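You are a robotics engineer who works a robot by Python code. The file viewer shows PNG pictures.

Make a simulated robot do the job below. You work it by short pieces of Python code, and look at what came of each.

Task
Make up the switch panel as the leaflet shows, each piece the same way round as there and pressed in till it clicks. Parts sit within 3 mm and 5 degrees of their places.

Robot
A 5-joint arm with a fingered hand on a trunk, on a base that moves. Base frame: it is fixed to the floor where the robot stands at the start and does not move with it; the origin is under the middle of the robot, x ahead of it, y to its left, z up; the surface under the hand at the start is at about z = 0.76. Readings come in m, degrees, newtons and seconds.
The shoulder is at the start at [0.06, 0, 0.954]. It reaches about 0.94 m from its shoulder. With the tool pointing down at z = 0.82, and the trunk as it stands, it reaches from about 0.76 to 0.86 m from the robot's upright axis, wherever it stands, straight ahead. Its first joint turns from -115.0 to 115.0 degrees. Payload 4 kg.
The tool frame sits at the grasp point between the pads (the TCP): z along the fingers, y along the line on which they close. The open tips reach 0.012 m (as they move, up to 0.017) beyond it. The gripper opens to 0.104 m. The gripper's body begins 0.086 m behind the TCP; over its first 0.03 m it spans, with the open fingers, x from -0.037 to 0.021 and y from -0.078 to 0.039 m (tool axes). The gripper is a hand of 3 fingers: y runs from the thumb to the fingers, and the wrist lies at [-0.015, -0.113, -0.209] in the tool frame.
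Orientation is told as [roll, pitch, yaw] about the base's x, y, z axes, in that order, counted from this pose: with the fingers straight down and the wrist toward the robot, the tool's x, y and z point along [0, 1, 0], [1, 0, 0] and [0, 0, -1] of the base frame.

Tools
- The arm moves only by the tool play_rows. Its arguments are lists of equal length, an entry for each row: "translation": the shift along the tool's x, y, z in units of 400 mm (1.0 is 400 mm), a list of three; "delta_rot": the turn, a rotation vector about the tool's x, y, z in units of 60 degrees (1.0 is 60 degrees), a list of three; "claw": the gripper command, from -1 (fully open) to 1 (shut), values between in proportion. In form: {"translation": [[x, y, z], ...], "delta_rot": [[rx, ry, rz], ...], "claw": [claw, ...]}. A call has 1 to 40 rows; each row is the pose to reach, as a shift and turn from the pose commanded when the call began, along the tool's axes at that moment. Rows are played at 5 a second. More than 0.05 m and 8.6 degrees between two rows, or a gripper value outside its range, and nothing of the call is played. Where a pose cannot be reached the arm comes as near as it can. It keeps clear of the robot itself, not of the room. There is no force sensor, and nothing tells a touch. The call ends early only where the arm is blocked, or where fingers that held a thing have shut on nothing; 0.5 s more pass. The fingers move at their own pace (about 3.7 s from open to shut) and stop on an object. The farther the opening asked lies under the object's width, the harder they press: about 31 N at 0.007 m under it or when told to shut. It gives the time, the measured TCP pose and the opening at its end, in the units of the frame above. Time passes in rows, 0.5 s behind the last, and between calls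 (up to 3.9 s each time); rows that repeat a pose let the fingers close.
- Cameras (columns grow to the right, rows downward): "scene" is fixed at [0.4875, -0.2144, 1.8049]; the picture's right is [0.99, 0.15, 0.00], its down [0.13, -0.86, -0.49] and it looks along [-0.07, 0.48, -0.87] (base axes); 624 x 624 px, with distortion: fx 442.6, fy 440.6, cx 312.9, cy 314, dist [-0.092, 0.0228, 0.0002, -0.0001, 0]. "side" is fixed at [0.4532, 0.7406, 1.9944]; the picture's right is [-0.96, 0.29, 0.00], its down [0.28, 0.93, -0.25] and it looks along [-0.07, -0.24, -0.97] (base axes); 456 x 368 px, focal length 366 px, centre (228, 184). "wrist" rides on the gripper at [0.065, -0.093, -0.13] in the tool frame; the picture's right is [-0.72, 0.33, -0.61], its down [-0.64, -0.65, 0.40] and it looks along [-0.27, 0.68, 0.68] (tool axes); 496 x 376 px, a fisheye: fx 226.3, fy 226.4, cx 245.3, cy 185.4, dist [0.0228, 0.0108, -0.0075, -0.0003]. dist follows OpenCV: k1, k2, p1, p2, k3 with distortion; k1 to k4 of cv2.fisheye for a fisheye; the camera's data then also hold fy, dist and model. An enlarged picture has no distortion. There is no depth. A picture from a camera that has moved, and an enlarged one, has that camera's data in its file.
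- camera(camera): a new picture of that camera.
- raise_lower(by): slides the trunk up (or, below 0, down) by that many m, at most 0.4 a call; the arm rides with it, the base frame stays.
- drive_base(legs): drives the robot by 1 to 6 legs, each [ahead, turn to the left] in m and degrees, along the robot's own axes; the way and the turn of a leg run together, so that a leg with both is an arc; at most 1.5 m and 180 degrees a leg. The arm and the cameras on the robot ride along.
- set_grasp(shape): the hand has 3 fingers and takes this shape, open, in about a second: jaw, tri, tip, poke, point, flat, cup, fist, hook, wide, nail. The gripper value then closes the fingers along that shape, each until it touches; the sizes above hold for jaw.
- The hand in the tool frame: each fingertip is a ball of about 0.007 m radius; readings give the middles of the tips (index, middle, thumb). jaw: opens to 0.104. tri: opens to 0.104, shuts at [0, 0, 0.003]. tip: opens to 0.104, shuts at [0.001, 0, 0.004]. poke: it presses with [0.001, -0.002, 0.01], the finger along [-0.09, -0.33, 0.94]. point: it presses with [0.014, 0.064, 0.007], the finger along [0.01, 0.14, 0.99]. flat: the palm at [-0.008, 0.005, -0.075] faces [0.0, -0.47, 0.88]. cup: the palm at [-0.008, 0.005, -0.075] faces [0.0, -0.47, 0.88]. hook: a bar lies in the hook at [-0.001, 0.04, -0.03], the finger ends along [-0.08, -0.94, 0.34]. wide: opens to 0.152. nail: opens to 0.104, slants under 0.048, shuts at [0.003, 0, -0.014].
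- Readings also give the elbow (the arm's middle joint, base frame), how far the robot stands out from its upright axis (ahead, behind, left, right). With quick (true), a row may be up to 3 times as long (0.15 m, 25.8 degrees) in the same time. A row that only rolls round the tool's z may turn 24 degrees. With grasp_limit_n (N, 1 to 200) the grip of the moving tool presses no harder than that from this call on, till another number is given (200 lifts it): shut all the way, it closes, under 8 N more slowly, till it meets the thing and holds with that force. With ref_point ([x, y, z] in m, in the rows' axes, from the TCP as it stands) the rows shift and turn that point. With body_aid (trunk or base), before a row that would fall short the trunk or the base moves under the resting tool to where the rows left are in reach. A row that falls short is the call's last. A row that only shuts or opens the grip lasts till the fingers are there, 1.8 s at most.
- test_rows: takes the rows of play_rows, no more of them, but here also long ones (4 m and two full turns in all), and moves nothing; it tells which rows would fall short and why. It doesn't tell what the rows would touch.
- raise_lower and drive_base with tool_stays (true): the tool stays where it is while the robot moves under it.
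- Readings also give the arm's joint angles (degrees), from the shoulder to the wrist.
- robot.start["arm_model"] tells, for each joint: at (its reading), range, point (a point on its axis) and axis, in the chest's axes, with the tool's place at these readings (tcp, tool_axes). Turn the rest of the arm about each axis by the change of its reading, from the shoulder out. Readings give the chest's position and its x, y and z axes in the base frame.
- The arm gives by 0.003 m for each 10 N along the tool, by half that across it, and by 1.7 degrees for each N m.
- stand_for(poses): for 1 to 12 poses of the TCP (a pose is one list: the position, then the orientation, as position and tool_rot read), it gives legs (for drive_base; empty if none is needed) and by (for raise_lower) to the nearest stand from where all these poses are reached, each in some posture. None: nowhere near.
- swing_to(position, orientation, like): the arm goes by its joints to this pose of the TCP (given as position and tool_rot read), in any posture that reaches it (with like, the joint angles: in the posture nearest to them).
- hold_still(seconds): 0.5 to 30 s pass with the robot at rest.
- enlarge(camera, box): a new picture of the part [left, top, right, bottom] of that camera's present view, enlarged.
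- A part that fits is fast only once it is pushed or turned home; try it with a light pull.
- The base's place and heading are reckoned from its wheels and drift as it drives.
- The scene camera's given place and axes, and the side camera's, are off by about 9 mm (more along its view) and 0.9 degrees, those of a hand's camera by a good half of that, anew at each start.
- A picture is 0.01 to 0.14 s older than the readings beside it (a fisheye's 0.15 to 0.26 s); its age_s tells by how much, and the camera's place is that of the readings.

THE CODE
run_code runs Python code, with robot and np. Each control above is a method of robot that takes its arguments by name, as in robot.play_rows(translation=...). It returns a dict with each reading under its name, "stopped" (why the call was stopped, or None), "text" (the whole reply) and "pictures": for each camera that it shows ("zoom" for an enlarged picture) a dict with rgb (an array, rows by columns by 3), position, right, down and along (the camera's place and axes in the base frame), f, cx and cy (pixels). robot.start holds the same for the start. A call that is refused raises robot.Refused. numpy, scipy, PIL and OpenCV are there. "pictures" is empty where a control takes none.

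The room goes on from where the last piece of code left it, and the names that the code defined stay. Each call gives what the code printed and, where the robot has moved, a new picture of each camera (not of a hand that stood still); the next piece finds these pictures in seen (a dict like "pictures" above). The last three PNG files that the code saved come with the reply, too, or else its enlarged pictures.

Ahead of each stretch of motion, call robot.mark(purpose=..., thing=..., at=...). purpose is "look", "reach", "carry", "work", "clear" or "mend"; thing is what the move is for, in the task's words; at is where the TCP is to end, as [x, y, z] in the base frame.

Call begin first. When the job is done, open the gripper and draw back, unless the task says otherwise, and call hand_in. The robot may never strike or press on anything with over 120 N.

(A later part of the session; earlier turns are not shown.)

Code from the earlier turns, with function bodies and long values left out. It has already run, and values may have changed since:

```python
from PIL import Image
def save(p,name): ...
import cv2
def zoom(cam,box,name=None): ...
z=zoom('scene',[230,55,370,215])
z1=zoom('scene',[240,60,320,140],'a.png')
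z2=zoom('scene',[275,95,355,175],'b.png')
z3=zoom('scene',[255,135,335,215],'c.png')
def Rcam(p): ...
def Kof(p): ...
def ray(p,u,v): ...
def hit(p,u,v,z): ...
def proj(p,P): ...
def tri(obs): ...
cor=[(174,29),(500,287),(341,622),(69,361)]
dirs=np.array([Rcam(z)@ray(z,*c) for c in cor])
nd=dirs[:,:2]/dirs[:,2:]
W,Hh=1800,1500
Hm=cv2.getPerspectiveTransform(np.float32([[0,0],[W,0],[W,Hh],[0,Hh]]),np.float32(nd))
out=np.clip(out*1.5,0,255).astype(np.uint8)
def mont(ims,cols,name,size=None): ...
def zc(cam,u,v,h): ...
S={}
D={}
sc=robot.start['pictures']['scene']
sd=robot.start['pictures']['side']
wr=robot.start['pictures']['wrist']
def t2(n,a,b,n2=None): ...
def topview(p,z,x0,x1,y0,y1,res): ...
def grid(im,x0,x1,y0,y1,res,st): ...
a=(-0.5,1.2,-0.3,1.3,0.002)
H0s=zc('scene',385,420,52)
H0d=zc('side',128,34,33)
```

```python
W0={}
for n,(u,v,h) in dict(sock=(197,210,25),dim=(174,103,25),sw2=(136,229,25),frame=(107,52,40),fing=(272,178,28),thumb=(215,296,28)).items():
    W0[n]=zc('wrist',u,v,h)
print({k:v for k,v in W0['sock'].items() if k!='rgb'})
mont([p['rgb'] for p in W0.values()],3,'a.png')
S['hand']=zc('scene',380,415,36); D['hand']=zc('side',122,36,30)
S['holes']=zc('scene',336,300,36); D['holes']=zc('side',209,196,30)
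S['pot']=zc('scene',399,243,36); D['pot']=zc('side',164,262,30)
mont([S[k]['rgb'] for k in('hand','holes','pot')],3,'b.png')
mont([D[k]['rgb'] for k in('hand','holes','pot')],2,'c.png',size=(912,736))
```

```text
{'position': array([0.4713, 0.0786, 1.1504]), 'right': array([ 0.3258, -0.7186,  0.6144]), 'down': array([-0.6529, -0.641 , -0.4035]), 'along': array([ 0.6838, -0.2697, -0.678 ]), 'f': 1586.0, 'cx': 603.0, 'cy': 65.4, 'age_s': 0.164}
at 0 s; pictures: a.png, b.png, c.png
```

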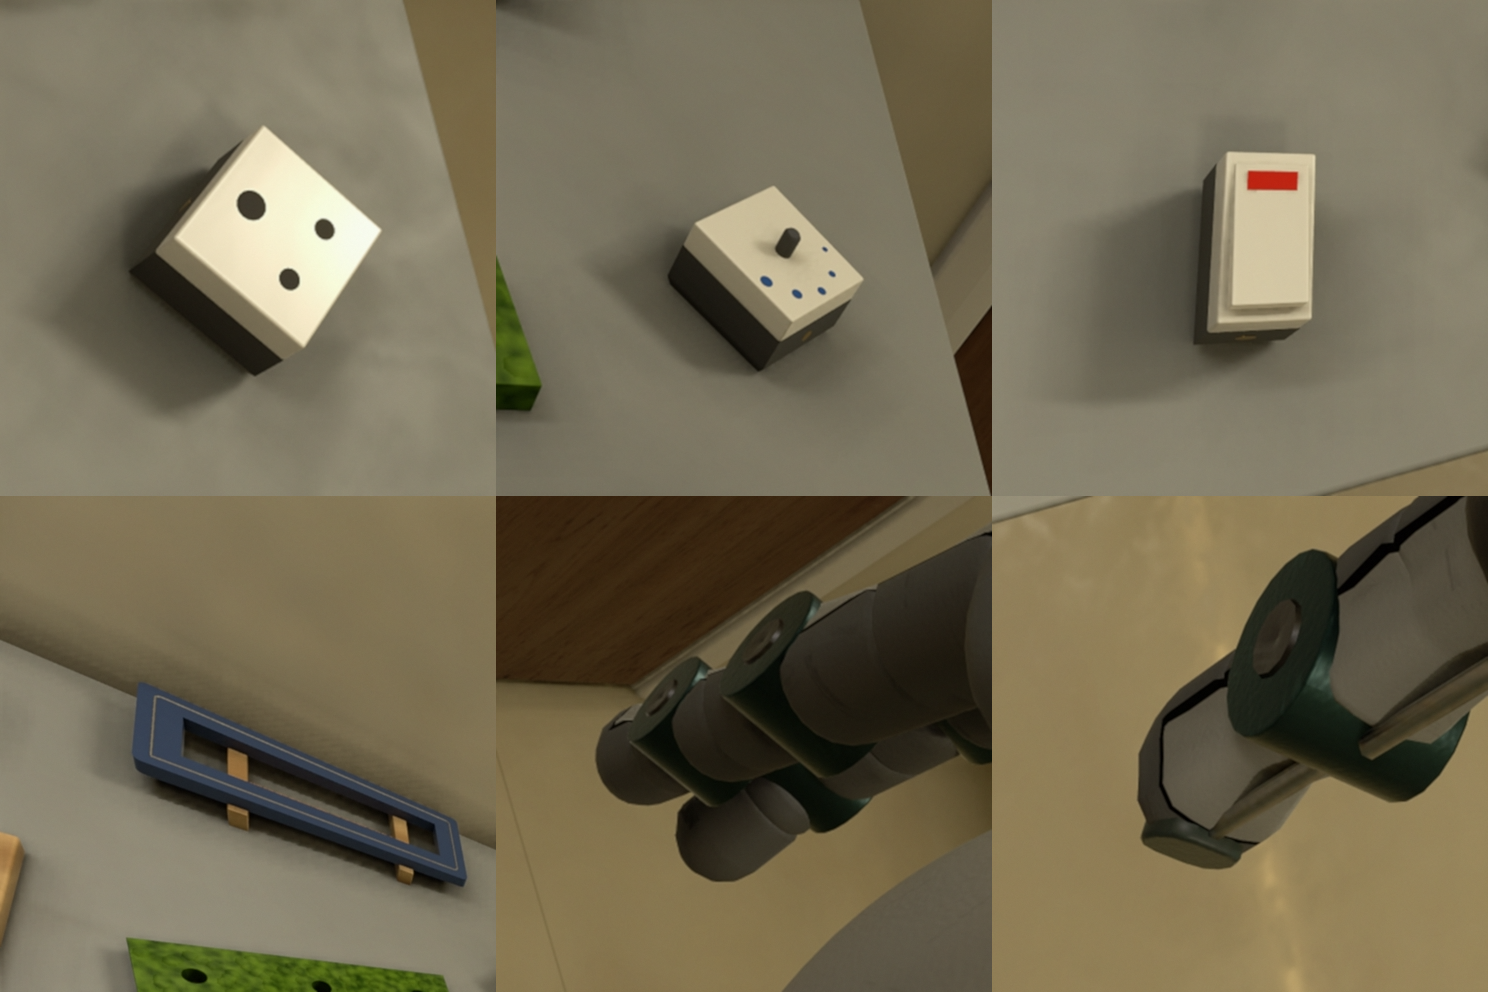

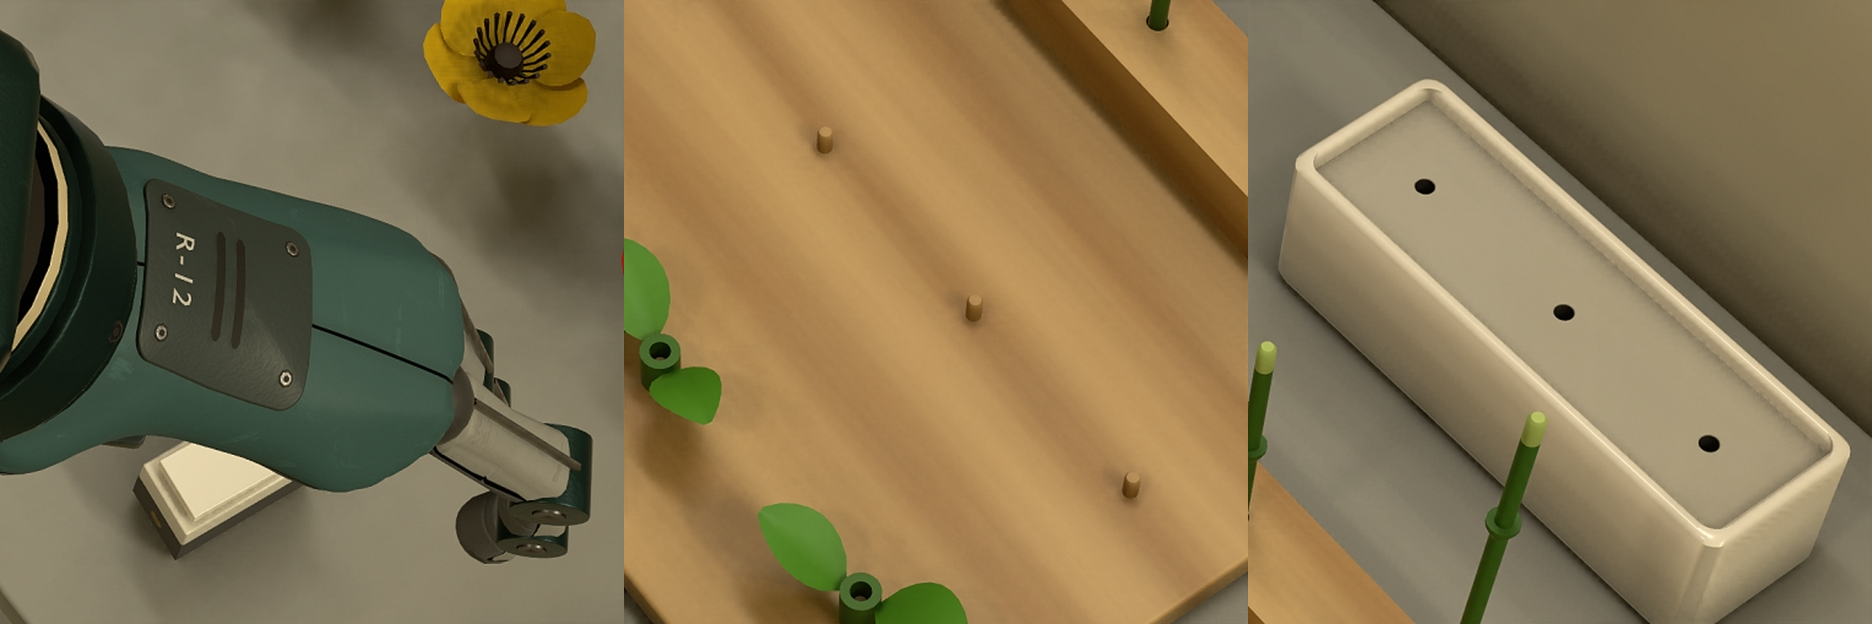

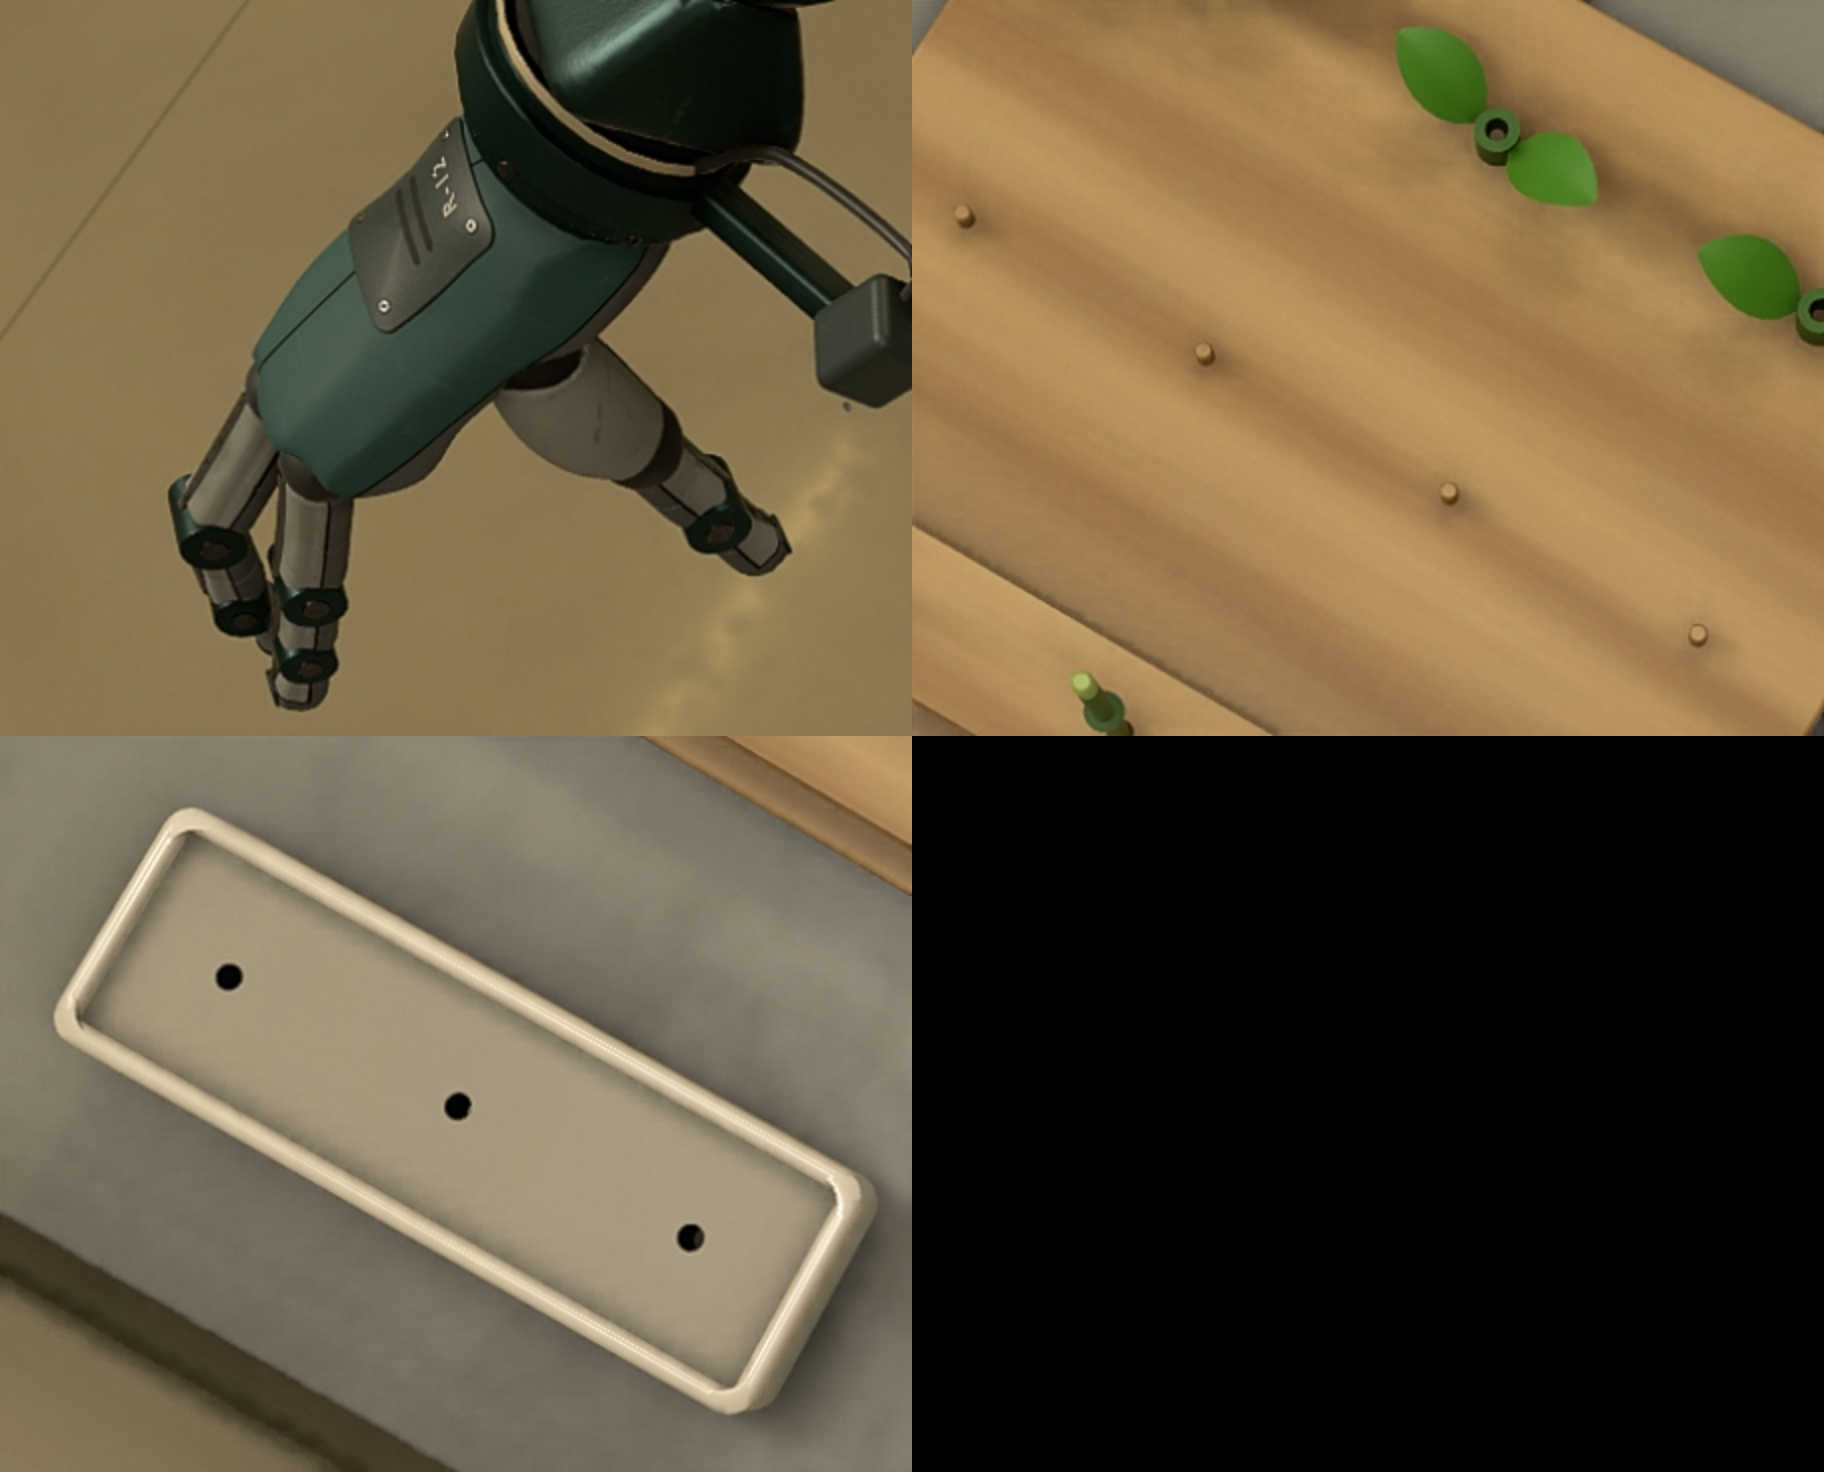

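```python
S['pL']=zc('scene',212,193,26);S['pR']=zc('scene',243,220,26)
D['pL']=zc('side',358,262,22);D['pR']=zc('side',312,235,22)
mont([S['pL']['rgb'],S['pR']['rgb']],2,'a.png',size=(936,936))
mont([D['pR']['rgb'],D['pL']['rgb']],2,'b.png',size=(912,736))
S['fL']=zc('scene',464,303,26);S['fR']=zc('scene',500,335,26)
mont([S['fL']['rgb'],S['fR']['rgb']],2,'c.png',size=(936,936))
```

```text
at 0 s; pictures: a.png, b.png, c.png
```

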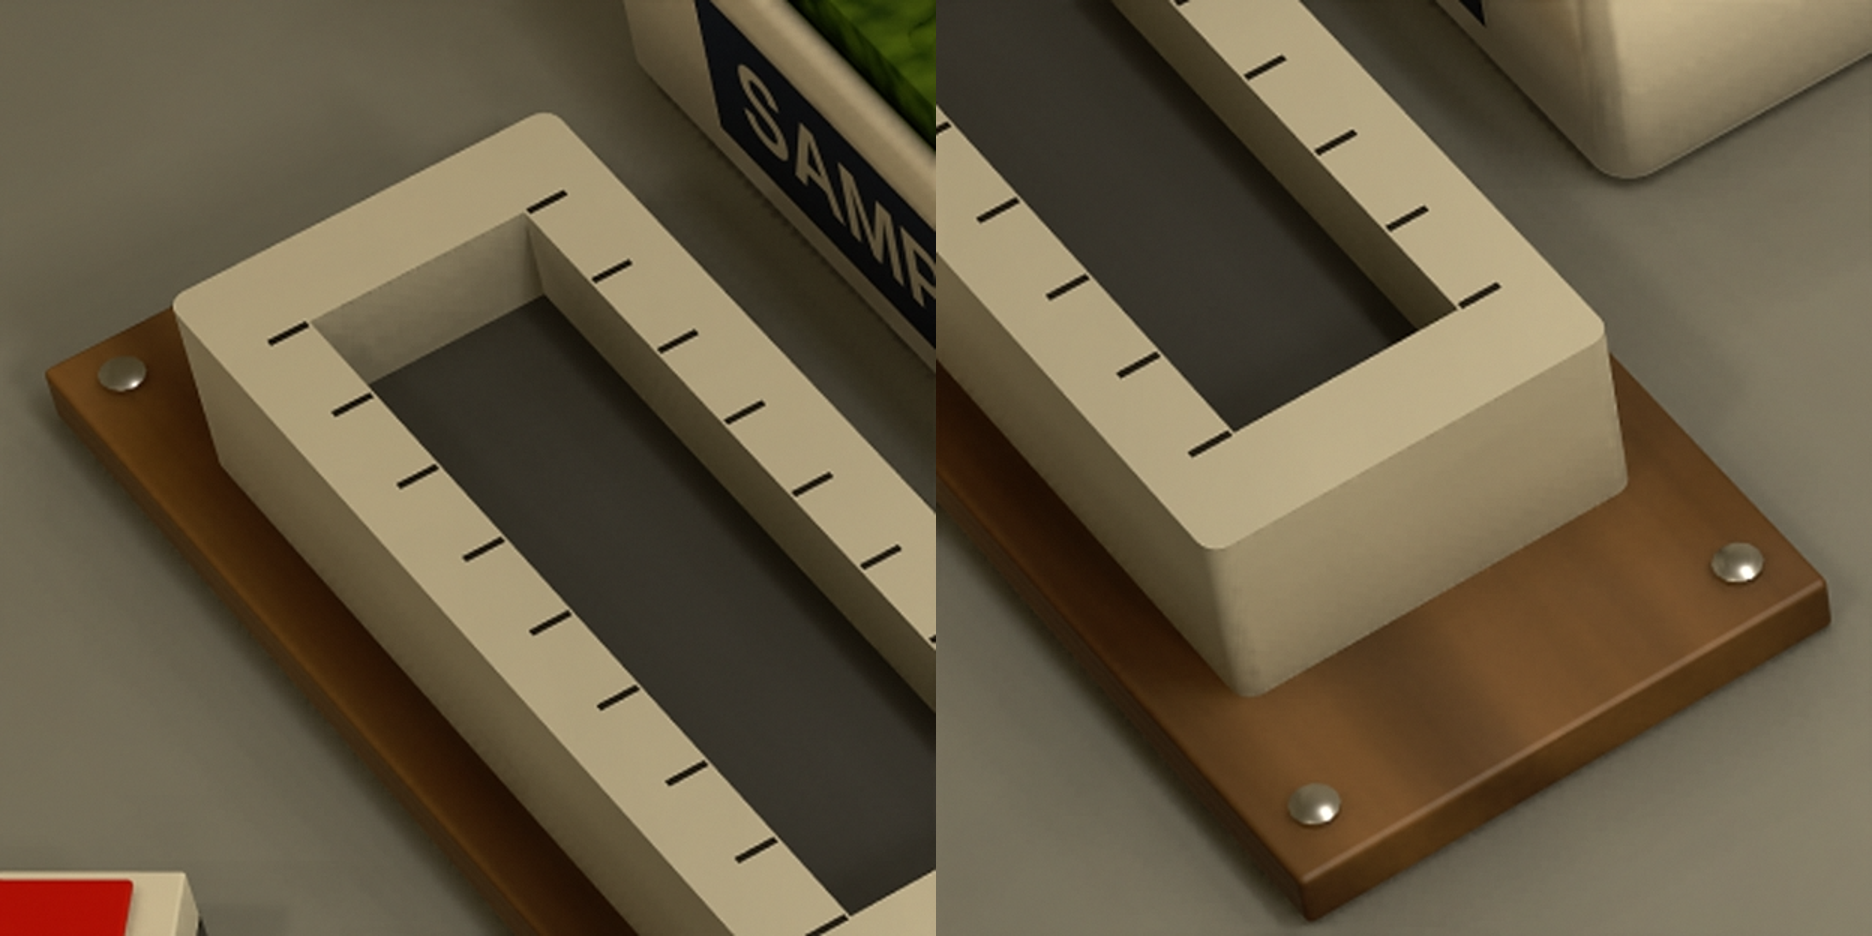

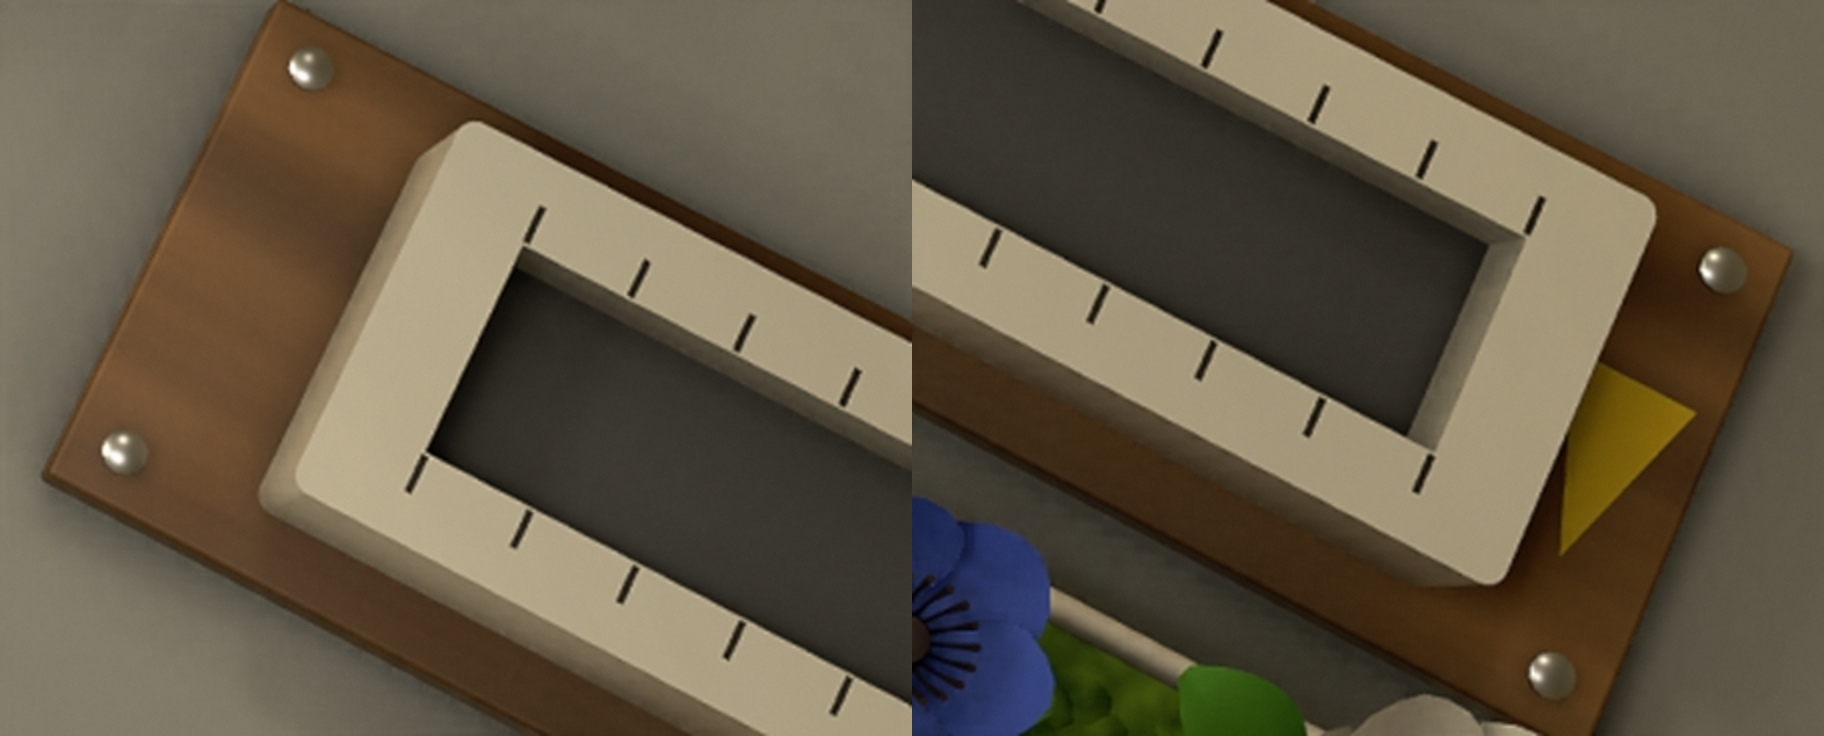

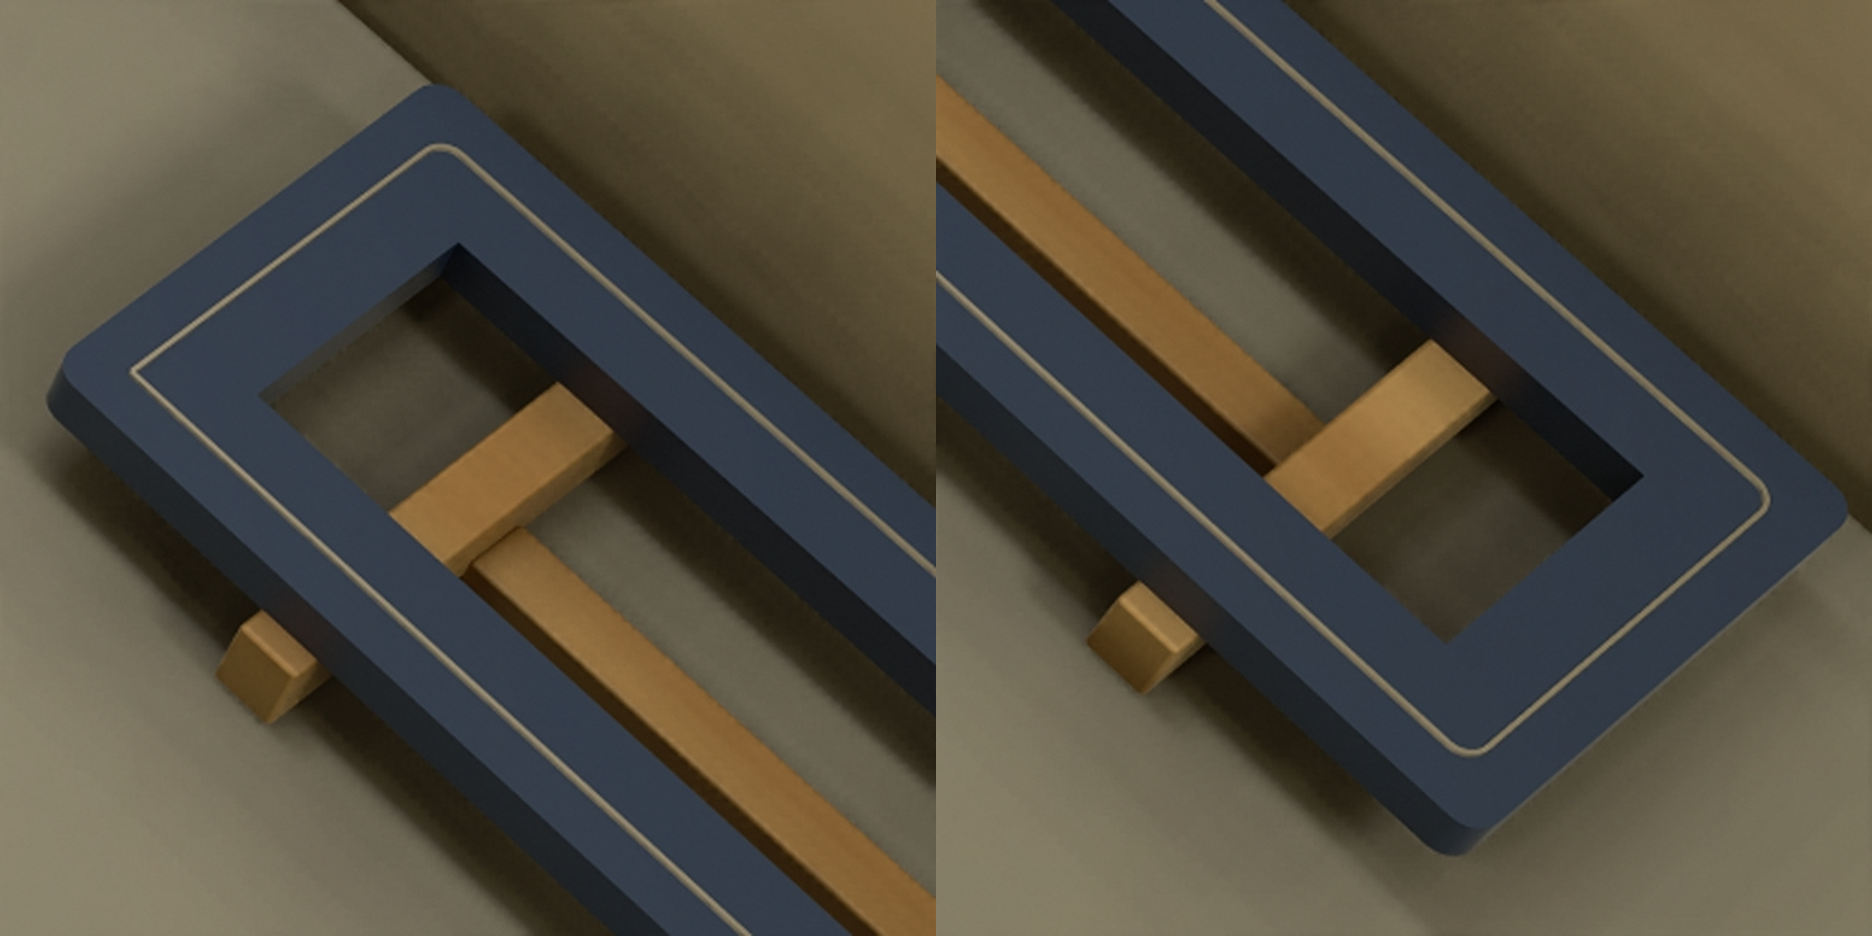

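```python
from scipy.spatial.transform import Rotation as Rot
from scipy.optimize import least_squares
from scipy import ndimage as ndi
R0=np.array([[0,1,0],[1,0,0],[0,0,-1.]]).T
def toolR(rpy): return Rot.from_euler('xyz',rpy,degrees=True).as_matrix()@R0
def rpyof(R): return Rot.from_matrix(R@R0.T).as_euler('xyz',degrees=True)
def Rz(d): return Rot.from_euler('z',d,degrees=True).as_matrix()
def blob(p,u,v,r=22,tol=0.5):
    im=p['rgb'].astype(float); u0,v0=int(round(u)),int(round(v))
    a,b,c,d=max(v0-r,0),min(v0+r+1,im.shape[0]),max(u0-r,0),min(u0+r+1,im.shape[1])
    w=im[a:b,c:d]; bg=np.median(w.reshape(-1,3),0)
    dist=np.linalg.norm(w-bg,axis=2); s=dist[v0-a-2:v0-a+3,u0-c-2:u0-c+3]; k=np.unravel_index(s.argmax(),s.shape); sv,su=v0-a-2+k[0],u0-c-2+k[1]
    fg=w[sv,su]; t=((w-bg)@(fg-bg))/((fg-bg)@(fg-bg))
    lab,_=ndi.label(t>tol); m=lab==lab[sv,su]; yy,xx=np.nonzero(m)
    return xx.mean()+c+.5,yy.mean()+a+.5
OBS=[]  # cam, pic, state, name, u, v, sigma
def state(r,stand): return dict(p=np.array(r['position']),R=toolR(r['tool_rot']),stand=stand,q=np.array(r['joint angles']),base=np.array(r['robot x, y, heading']),tips=np.array(r['fingertips']),w=r['gripper_width'],chest=np.array(r['chest position']),cax=np.array(r['chest axes']))
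st0=state(robot.start,0)
def ob(cam,p,name,u,v,s=1.0,st=None,b=0):
    if b:
        u2,v2=blob(p,u,v,b)
        if np.hypot(u2-u,v2-v)>3: print('blob far',name,cam,u,v,u2,v2)
        else: u,v=u2,v2
    OBS.append(dict(cam=cam,p={k:x for k,x in p.items() if k!='rgb'},st=st,n=name,u=u,v=v,s=s))
for n,a,b,c in [('sockA',(320.5,243),(229,201),(251,205)),('sockB',(265.5,339),(245,151),(289.5,279)),('sockC',(363.5,357),(197.5,161),(324.5,229))]:
    ob('scene',S['sock'],n,*a,s=.5,b=40);ob('side',D['sock'],n,*b,s=.5,b=18);ob('wrist',W0['sock'],n,*c,s=.5,st=st0,b=25)
for n,a,b,c in [('dim5',(875,311.5),(724.5,151.5),(766.5,281)),('dim4',(907,357),(704,133),(797,294)),('dim3',(958.5,382.5),(675,131),(822,291)),('dim2',(1009.5,377.5),(647.5,144),(832,274)),('dim1',(1042,344),(632,169.5),(825,249))]:
    ob('scene',S['dim'],n,a[0]-624,a[1],s=.5,b=17);ob('side',D['dim'],n,b[0]-456,b[1],s=.5,b=9);ob('wrist',W0['dim'],n,c[0]-496,c[1],s=.5,st=st0,b=10)
ob('scene',S['sw1'],'sw1r',1617.5-1248,258.5,.5,b=25);ob('side',D['sw1'],'sw1r',1114-912,210.5,.7)
ob('side',D['sw2'],'sw2r',653.5-456,941.5-736,.5,b=20);ob('wrist',W0['sw2'],'sw2r',1272.5-992,180.5,.5,st=st0,b=32)
ob('scene',S['usb'],'usbA',896.5-624,891.5-624,.5,b=35);ob('side',D['usb'],'usbA',709.5-456,551-368,.5,b=24)
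ob('scene',S['usb'],'usbB',964-624,911-624,.5,b=35);ob('side',D['usb'],'usbB',660.5-456,555-368,.5,b=24)
ob('scene',S['knob'],'knobT',1567.5-1248,921.5-624,1);ob('side',D['knob'],'knobT',1150-912,549-368,1)
ob('scene',S['red'],'redT',311.5,902.5-624,1.5);ob('side',D['red'],'redT',245.5,550.5-368,1.5)
for i,(a,b) in enumerate([((1425,186.5),(690.5,1237.5)),((1564,312.5),(457.5,1106)),((1709,443.5),(229,977))]):
    ob('scene',S['pot'],f'pot{i}',a[0]-1248,a[1],.5,b=20);ob('side',D['pot'],f'pot{i}',b[0]/2,b[1]/2-368,.5,b=14)
# ticks: N near, F far
for i,a in enumerate([(288,333),(352,404),(417,476),(483,549),(550,622),(618,697),(686,773),(755,850)]): ob('scene',S['pL'],f'N{i}',a[0]/1.5,a[1]/1.5,.5,b=15)
for i,a in enumerate([(547,201),(612,270),(678,340),(745,412),(812,484),(881,557)]): ob('scene',S['pL'],f'F{i}',a[0]/1.5,a[1]/1.5,.5,b=15)
for i,a in enumerate([(998,210),(1067,287),(1138,365),(1210,444)]): ob('scene',S['pR'],f'N{i+5}',a[0]/1.5-624,a[1]/1.5,.5,b=16)
for i,a in enumerate([(1265,67),(1336,142),(1407,218),(1480,295)]): ob('scene',S['pR'],f'F{i+5}',a[0]/1.5-624,a[1]/1.5,.5,b=16)
for i,a in enumerate([(534,225),(639,278),(744,332),(850,387)]): ob('side',D['pR'],f'N{8-i}',a[0]/2,a[1]/2,.5,b=10)
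for i,a in enumerate([(416,473),(522,529),(628,584),(734,640),(841,696)]): ob('side',D['pR'],f'F{8-i}',a[0]/2,a[1]/2,.5,b=10)
for i,a in enumerate([(1535,215),(1427,159),(1319,104),(1212,49)]): ob('side',D['pL'],f'N{i}',a[0]/2-456,a[1]/2,.5,b=10)
for i,a in enumerate([(1423,474),(1314,417),(1206,360),(1098,304),(990,248)]): ob('side',D['pL'],f'F{i}',a[0]/2-456,a[1]/2,.5,b=10)
ob('scene',S['pL'],'scrNL',122/1.5,374/1.5);ob('side',D['pL'],'scrNL',1723/2-456,269/2)
ob('scene',S['pR'],'scrNR',1314.5/1.5-624,805/1.5);ob('side',D['pR'],'scrNR',310.5/2,68.5/2)
ob('scene',S['pR'],'scrFR',1737/1.5-624,563.5/1.5);ob('side',D['pR'],'scrFR',124/2,452.5/2)
# hand plate screws (hand frame points)
for n,a,b in [('h_s1',(168.5,201.5),(471,226)),('h_s2',(292.5,249),(384,306)),('h_s3',(285.5,379),(360,216)),('h_s4',(160.5,332.5),(447,135))]:
    ob('scene',S['hand'],n,*a,st=st0);ob('side',D['hand'],n,b[0]/2,b[1]/2,st=st0)
ob('wrist',W0['fing'],'tip1',722-496,836-496,6,st=st0);ob('wrist',W0['fing'],'tip0',643-496,758-496,6,st=st0)
ob('side',D['hand'],'tip0',300/2,683/2,2.5,st=st0);ob('side',D['hand'],'tip2',757/2,545/2,2.5,st=st0);ob('scene',S['hand'],'tip1',489,526,5,st=st0)
LEVEL=[(['sockA','sockB','sockC','dim1','dim2','dim3','dim4','dim5','usbA','usbB'],.0002),(['sw1r','sw2r'],.0001),([f'{a}{i}' for a in 'NF' for i in range(9)],.00005),(['pot0','pot1','pot2'],.0001),(['scrNL','scrNR','scrFR'],.0002)]
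Rw_t=st0['R'].T@Rcam(wr).T; pw_t=st0['R'].T@(wr['position']-st0['p']); print(Rw_t.T,pw_t)
def orth(R): U,_,V=np.linalg.svd(R); return U@V
CAL=dict(scene=np.zeros(6),side=np.zeros(6),wrist=np.zeros(6)); DR={0:np.zeros(3)}; PT={}
def drift(st,dr=None):
    d=(dr or DR)[st['stand']]; c,s=np.cos(d[2]),np.sin(d[2]); R=np.array([[c,-s,0],[s,c,0],[0,0,1]]); b=np.array([*st['base'][:2],0])
    return R,b-R@b+np.array([d[0],d[1],0])
def rv(v): return cv2.Rodrigues(np.array(v,float))[0]
def fix(cam,p,st=None,cal=None,dr=None):
    c=(cal or CAL)[cam]; R=orth(Rcam(p).T); o=np.array(p['position'])+R@c[:3]; R=R@rv(c[3:])
    if cam=='wrist' and st is not None:
        Rd,td=drift(st,dr); R=Rd@R; o=Rd@o+td
    q=dict(p); q.update(position=o,right=R[:,0],down=R[:,1],along=R[:,2]); return q
def ba(verbose=True):
    names=sorted({o['n'] for o in OBS if not o['n'].startswith('tip')})
    names=[n for n in names if sum(o['n']==n for o in OBS)>1 or any(n in l for l,_ in LEVEL)]
    for n in names:
        if n not in PT:
            oo=[o for o in OBS if o['n']==n]
            if len({(o['cam'],id(o['st'])) for o in oo})>1: X=tri([(fix(o['cam'],o['p'],o['st']),o['u'],o['v']) for o in oo])[0]
            else: o=oo[0]; X=hit(fix(o['cam'],o['p'],o['st']),o['u'],o['v'],.79)
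            if n.startswith('h_'): X=oo[0]['st']['R'].T@(X-oo[0]['st']['p'])
            PT[n]=X
    sts=[k for k in DR if k!=0]; use=[o for o in OBS if o['n'] in names or o['n'].startswith('tip')]
    x0=np.concatenate([CAL['scene'],CAL['side'],CAL['wrist']]+[DR[k] for k in sts]+[PT[n] for n in names])
    def un(x):
        cal=dict(scene=x[:6],side=x[6:12],wrist=x[12:18]); dr={0:np.zeros(3)}
        for i,k in enumerate(sts): dr[k]=x[18+3*i:21+3*i]
        b=18+3*len(sts); return cal,dr,{n:x[b+3*i:b+3*i+3] for i,n in enumerate(names)}
    grp={}
    for i,o in enumerate(use): grp.setdefault((o['cam'],id(o['st']),o['p']['f'],o['p']['cx'],o['p']['cy']),[]).append(o)
    order=[o for g in grp.values() for o in g]
    def f(x):
        cal,dr,pt=un(x); r=[]
        for g in grp.values():
            o=g[0]; q=fix(o['cam'],o['p'],o['st'],cal,dr); XX=[]
            for o in g:
                n=o['n']
                if n.startswith('tip') or n.startswith('h_'):
                    st=o['st']; X=st['tips'][int(n[3])] if n.startswith('tip') else pt[n]; Rd,td=drift(st,dr); X=Rd@(st['R']@X+st['p'])+td
                else: X=pt[n]
                XX.append(X)
            r.append(((proj(q,XX)-np.array([[o['u'],o['v']] for o in g]))/np.array([[o['s']] for o in g])).ravel())
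        for l,s in LEVEL:
            zz=np.array([pt[n][2] for n in l if n in pt]); r.append((zz-zz.mean())/s)
        for k,m in (('scene',1),('side',1),('wrist',.55)): r.append(cal[k]/(m*np.array([.005,.005,.009,.009,.009,.009])))
        for k in sts: r.append(dr[k]/np.array([.05,.05,.05]))
        return np.concatenate(r)
    s=least_squares(f,x0,x_scale=1e-3,loss='soft_l1',f_scale=2.5,max_nfev=60)
    cal,dr,pt=un(s.x); CAL.update(cal);DR.update(dr);PT.update(pt)
    res=s.fun[:2*len(order)].reshape(-1,2)
    if verbose:
        print('rms',np.sqrt((res**2).mean()),[(o['n'],o['cam'],r.round(1).tolist()) for o,r in zip(order,res) if np.abs(r).max()>2.5])
        sdv=np.sqrt(np.diag(np.linalg.inv(s.jac.T@s.jac)))
        for i,k in enumerate(cal): print(k,cal[k][:3]*1e3,np.degrees(cal[k][3:]),'sd',(sdv[6*i:6*i+3]*1e3).round(1),np.degrees(sdv[6*i+3:6*i+6]).round(2))
        for k in sts: print(k,dr[k][:2]*1e3,np.degrees(dr[k][2]))
ba()
for n in PT: print(n,PT[n])
```

```text
[[-0.7191  0.3271 -0.6131]
 [-0.6414 -0.6518  0.4046]
 [-0.2673  0.6843  0.6785]] [ 0.0653 -0.0932 -0.1315]
rms 2.752202451319311 [('sw2r', 'side', [1.0, 7.0]), ('usbA', 'scene', [1.0, -7.9]), ('usbB', 'scene', [1.2, -9.1]), ('tip1', 'scene', [5.0, -10.8]), ('tip0', 'side', [-5.9, -10.0]), ('tip2', 'side', [-8.2, -9.3]), ('tip1', 'wrist', [15.1, -13.7]), ('tip0', 'wrist', [15.4, -13.9])]
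scene [ -7.0821   0.8802 -12.2863] [0.1289 0.6246 0.1916] sd [2.7 3.4 5.8] [0.06 0.15 0.26]
side [19.3553  9.8562 -5.3331] [ 0.5579 -0.5318 -0.7065] sd [5.  4.5 7. ] [0.06 0.09 0.29]
wrist [-10.8834   8.1596   9.1669] [-0.7609 -0.7319 -0.8027] sd [3.6 3.1 3.7] [0.28 0.29 0.22]
F0 [0.0176 0.8353 0.7716]
F1 [0.0342 0.8192 0.7716]
F2 [0.0509 0.8031 0.7716]
F3 [0.0675 0.7871 0.7716]
F4 [0.0842 0.771  0.7716]
F5 [0.1009 0.755  0.7716]
F6 [0.1175 0.739  0.7716]
F7 [0.1342 0.7229 0.7716]
F8 [0.1509 0.7068 0.7716]
N0 [-0.0218  0.7944  0.7716]
N1 [-0.0053  0.7783  0.7716]
N2 [0.0115 0.7623 0.7716]
N3 [0.0281 0.7462 0.7716]
N4 [0.0448 0.7302 0.7716]
N5 [0.0614 0.7142 0.7716]
N6 [0.0781 0.6981 0.7716]
N7 [0.0948 0.6821 0.7716]
N8 [0.1115 0.6659 0.7716]
dim1 [0.9099 0.1863 0.7563]
dim2 [0.9023 0.1777 0.7563]
dim3 [0.8912 0.175  0.7563]
dim4 [0.8804 0.1791 0.7564]
dim5 [0.874  0.1887 0.7563]
h_s1 [-0.0012 -0.0281 -0.1098]
h_s2 [-0.001  -0.002  -0.0916]
h_s3 [-0.0266 -0.0016 -0.0916]
h_s4 [-0.0267 -0.0275 -0.1099]
knobT [0.3645 0.2642 0.7387]
pot0 [0.5793 0.6912 0.777 ]
pot1 [0.6311 0.6409 0.7771]
pot2 [0.683  0.5908 0.7771]
redT [-0.0354  0.6643  0.7537]
scrFR [0.1984 0.6845 0.7336]
scrNL [-0.0692  0.8162  0.7336]
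scrNR [0.1354 0.6191 0.7337]
sockA [0.7042 0.0049 0.7563]
sockB [ 0.6935 -0.0154  0.7564]
sockC [ 0.7132 -0.0162  0.7564]
sw1r [0.4822 0.822  0.7564]
sw2r [0.6026 0.0761 0.7566]
usbA [0.1596 0.5535 0.756 ]
usbB [0.1778 0.5501 0.7561]
at 0 s; pictures: none, as the robot has not moved
```

```python
TIPOBS=[o for o in OBS if o['n'].startswith('tip')]
OBS[:]=[o for o in OBS if not o['n'].startswith('tip')]
ba()
for n in ['F0','F8','N0','N8','sockA','dim3','usbA','redT','sw1r','sw2r','knobT','h_s1','h_s2','h_s3','h_s4']: print(n,PT[n])
def draw(p,pts=None,segs=None,circ=None,col=(0,255,255),sc_=1,im=None):
    im=cv2.resize(p['rgb'],None,fx=sc_,fy=sc_,interpolation=cv2.INTER_CUBIC) if im is None else im
    I=lambda uv:(int(round((uv[0]*sc_-.5)*16)),int(round((uv[1]*sc_-.5)*16)))
    if pts is not None:
        for uv in proj(p,pts): cv2.circle(im,I(uv),32,col,-1,cv2.LINE_AA,4)
    for a,b in (segs if segs is not None else []):
        uv=proj(p,np.linspace(a,b,8))
        if np.abs(uv).max()>2e4: continue
        for i in range(7): cv2.line(im,I(uv[i]),I(uv[i+1]),col,1,cv2.LINE_AA,4)
    for c,r in (circ or []):
        d=c-p['position'];d/=np.linalg.norm(d);e1=np.cross(d,[0,0,1.]);e1/=np.linalg.norm(e1);e2=np.cross(d,e1);t=np.linspace(0,2*np.pi,30)
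        uv=proj(p,c+r*(np.outer(np.cos(t),e1)+np.outer(np.sin(t),e2)))
        if np.abs(uv).max()>2e4: continue
        for i in range(29): cv2.line(im,I(uv[i]),I(uv[i+1]),col,1,cv2.LINE_AA,4)
    return im
T=st0['tips']@st0['R'].T+st0['p']; cc=[(t,.007) for t in T]
ims=[]
for cam,p in [('wrist',W0['fing']),('wrist',W0['thumb']),('scene',S['hand']),('side',D['hand'])]:
    im=draw(p,circ=cc,col=(255,0,0)); ims.append(draw(fix(cam,p,st0),circ=cc,im=im))
mont(ims,2,'a.png')
```

```text
rms 0.1900814359063596 []
scene [ 0.2018 -3.8553 -7.6214] [0.3981 0.7384 0.6343] sd [3.  3.2 5.4] [0.05 0.11 0.2 ]
side [-2.2224 -3.2293  0.601 ] [ 0.5028 -0.1825 -0.28  ] sd [3.6 3.6 6.4] [0.05 0.07 0.22]
wrist [-1.25    0.4676  1.778 ] [-0.2943 -0.2792 -0.4436] sd [2.5 2.4 3.6] [0.2  0.21 0.17]
F0 [0.0426 0.8195 0.8061]
F8 [0.1713 0.6933 0.8061]
N0 [0.0041 0.7801 0.8061]
N8 [0.1327 0.6539 0.8061]
sockA [0.7022 0.008  0.7884]
dim3 [0.8848 0.1714 0.7884]
usbA [0.1782 0.5446 0.7884]
redT [-0.0095  0.6532  0.7899]
sw1r [0.4935 0.803  0.7901]
sw2r [0.6039 0.0768 0.7901]
knobT [0.375  0.2621 0.7723]
h_s1 [ 0.0013 -0.0235 -0.1303]
h_s2 [ 0.0014  0.0016 -0.1126]
h_s3 [-0.0234  0.0018 -0.1126]
h_s4 [-0.0233 -0.0232 -0.1304]
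at 0 s; pictures: a.png
```

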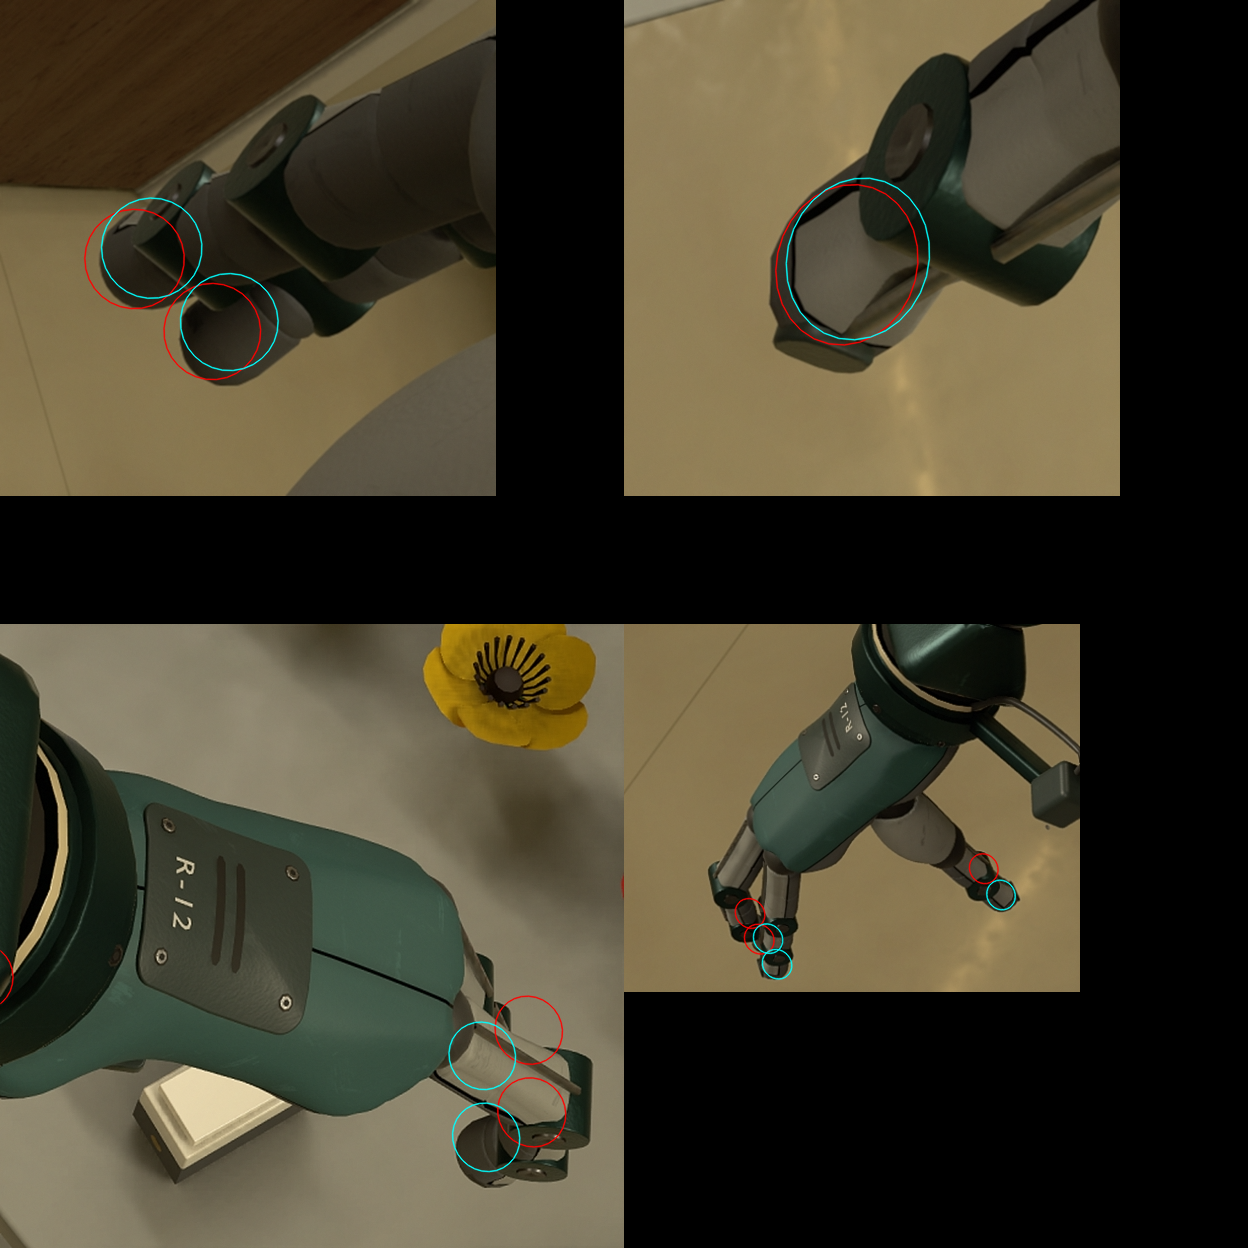

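```python
import inspect
_ls=least_squares
def least_squares(f,x0,**k):
    s=_ls(f,x0,method='lm',x_scale=1e-3)
    return _ls(f,s.x,**k) if k.get('loss') else s
OBS+=TIPOBS
ob('wrist',W0['thumb'],'tip2',220,275,10,st=st0)
ba()
for n in ['F0','F8','N0','N8','sockA','dim3','usbA','redT','sw1r','sw2r','knobT','h_s1','h_s2','h_s3','h_s4','scrNL']: print(n,PT[n])
print('pitch',np.linalg.norm(PT['F8']-PT['F0'])/8, 'across',np.linalg.norm(PT['F4']-PT['N4']))
fs=lambda k:fix('scene',S[k]); fd=lambda k:fix('side',D[k]); fw=lambda k:fix('wrist',W0[k],st0)
zt=PT['sockA'][2]
c=[hit(fs('sock'),*a,zt) for a in [(212,167),(437,208),(426,444),(193,401)]]
print(np.array(c),[np.linalg.norm(c[i]-c[i-1]) for i in range(4)])
print('sock bottom',tri([(fs('sock'),167.5,424),(fw('sock'),254.5,376)]),tri([(fs('sock'),184,195),(fd('sock'),311.5,246),(fw('sock'),130,270)]))
print('sock cap bottom',tri([(fs('sock'),184,410),(fw('sock'),283,360)]),tri([(fs('sock'),199,178),(fd('sock'),299.5,226),(fw('sock'),156,251)]))
for a,b in [((139,190),(426,235)),((411,528),(104,74)),((567,377),(13,205))]: print('table',tri([(fix('scene',sc),*a),(fix('side',sd),*b)]))
PC=np.mean([PT[f'{a}{i}'] for a in 'NF' for i in range(9)],0)
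ex=sum((i-4)*(PT[f'F{i}']+PT[f'N{i}']) for i in range(9));ex[2]=0;ex/=np.linalg.norm(ex);ey=np.cross([0,0,1],ex);RP=np.stack([ex,ey,[0,0,1]],1)
print('panel',PC,np.degrees(np.arctan2(ey[1],ey[0])))
L=lambda X:(RP.T@(X-PC)*1000).round(1)
for a in [(523.5,246),(427,452)]: print('slot',L(hit(fd('pR'),a[0]/2,a[1]/2,PC[2])))
for a in [(1525,237),(1433,451)]: print('slot',L(hit(fd('pL'),a[0]/2-456,a[1]/2,PC[2])))
for a in [(310,322),(526,212)]: print('slot',L(hit(fs('pL'),a[0]/1.5,a[1]/1.5,PC[2])))
for a in [(700,234),(380,295),(500,599)]: print('outer',L(hit(fd('pR'),a[0]/2,a[1]/2,PC[2])))
def vert(p,u,v,X):
    d=ray(p,u,v);o=p['position'];t=((X-o)[:2]@d[:2])/(d[:2]@d[:2]);return o+t*d
print('floor',L(vert(fs('pL'),543/1.5,294/1.5,hit(fs('pL'),526/1.5,212/1.5,PC[2]))))
print('frame',tri([(fs('fL'),459/1.5,242/1.5),(fd('frame'),317,1005-736),(fw('frame'),184,718-496)]),tri([(fs('fR'),1644/1.5-624,476/1.5),(fd('frame'),106,888-736),(fw('frame'),435,823-496)]))
```

```text
rms 0.22030183616223012 []
scene [ 1.217  -4.9944 -3.1712] [0.4066 0.6979 0.552 ] sd [1.2 1.7 3.7] [0.05 0.11 0.18]
side [-2.7178 -6.0367  6.0715] [ 0.5002 -0.207  -0.368 ] sd [2.8 2.5 5.2] [0.05 0.06 0.2 ]
wrist [-0.2006 -1.5567  0.3387] [-0.2849 -0.3894 -0.4873] sd [0.8 0.8 1.2] [0.16 0.17 0.15]
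F0 [0.0451 0.8142 0.8107]
F8 [0.1729 0.6892 0.8107]
N0 [0.0069 0.7751 0.8107]
N8 [0.1347 0.6501 0.8107]
sockA [0.7008 0.01   0.7932]
dim3 [0.8817 0.1724 0.7931]
usbA [0.18   0.5417 0.7932]
redT [-0.0064  0.6491  0.7947]
sw1r [0.4925 0.7986 0.7949]
sw2r [0.6032 0.0782 0.7949]
knobT [0.3758 0.2617 0.7771]
h_s1 [ 0.003  -0.0237 -0.1321]
h_s2 [ 0.0032  0.0012 -0.1146]
h_s3 [-0.0215  0.0015 -0.1146]
h_s4 [-0.0214 -0.0233 -0.1323]
scrNL [-0.0387  0.7964  0.7743]
pitch 0.022351929639091352 across 0.05467797345255307
[[ 0.6794  0.0217  0.7932]
 [ 0.7233  0.0198  0.7932]
 [ 0.7214 -0.0245  0.7932]
 [ 0.6769 -0.0226  0.7932]] [np.float64(0.04439702844119311), np.float64(0.04399321918045049), np.float64(0.0443270842468313), np.float64(0.044560235892483216)]
sock bottom (array([ 0.6772, -0.0224,  0.7655]), [0.0001, 0.0001]) (array([0.6791, 0.0218, 0.7658]), [0.0001, 0.0003, 0.0003])
sock cap bottom (array([ 0.6773, -0.0224,  0.7817]), [0.0, 0.0]) (array([0.6789, 0.0218, 0.7826]), [0.0001, 0.0003, 0.0003])
table (array([-0.2205,  0.7767,  0.7631]), [0.0, 0.0])
table (array([ 0.6969, -0.1226,  0.7607]), [0.0018, 0.0018])
table (array([1.0957, 0.286 , 0.7601]), [0.0014, 0.0014])
panel [0.0899 0.7321 0.8107] 45.657620757388315
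slot [ 89.6 -22.6   0. ]
slot [89.4 22.5  0. ]
slot [-89.3 -22.7   0. ]
slot [-89.3  22.5   0. ]
slot [-89.6 -22.7   0. ]
slot [-89.6  23.    0. ]
outer [ 60.2 -40.9   0. ]
outer [110.2  -0.8   0. ]
outer [65.2 41.4  0. ]
floor [-89.8  22.5 -19.7]
frame (array([0.8218, 0.5015, 0.7873]), [0.0009, 0.0007, 0.0006]) (array([0.9513, 0.376 , 0.7879]), [0.0003, 0.0004, 0.0004])
at 0 s; pictures: none, as the robot has not moved
```

```python
scf=fix('scene',sc);sdf=fix('side',sd);wrf=fix('wrist',wr,st0)
PC0=np.array([PC[0],PC[1],0]);RP0=RP.copy();A0=np.degrees(np.arctan2(RP0[1,0],RP0[0,0]))
TT=lambda X:(np.array(X)-PC0)@RP0
WW=lambda X:np.array(X)@RP0.T+PC0
def topT(p,z,x0,x1,y0,y1,res):
    xs=np.arange(x0,x1,res);ys=np.arange(y1,y0,-res);X,Y=np.meshgrid(xs,ys)
    uv=proj(p,WW(np.stack([X.ravel(),Y.ravel(),np.full(X.size,z)],1))).reshape(*X.shape,2).astype(np.float32)-.5
    return cv2.remap(p['rgb'],uv[...,0],uv[...,1],cv2.INTER_CUBIC)
a=(-1.5,3.0,-1.8,.8,0.005)
mont([grid(topT(p,0,*a),*a,0.5) for p in (scf,sdf,wrf)],2,'a.png')
S['obs']=zoom('scene',[205,55,410,300]);D['obs']=zoom('side',[140,165,400,368])
mont([cv2.resize(S['obs']['rgb'],None,fx=1.5,fy=1.5),cv2.resize(D['obs']['rgb'],None,fx=2,fy=2)],2,'b.png')
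S['legL']=zc('scene',195,280,45);S['legR']=zc('scene',390,515,45);S['base']=zoom('scene',[0,290,290,580])
mont([S[k]['rgb'] for k in('legL','legR','base')],3,'c.png')
```

```text
at 0 s; pictures: a.png, b.png, c.png
```

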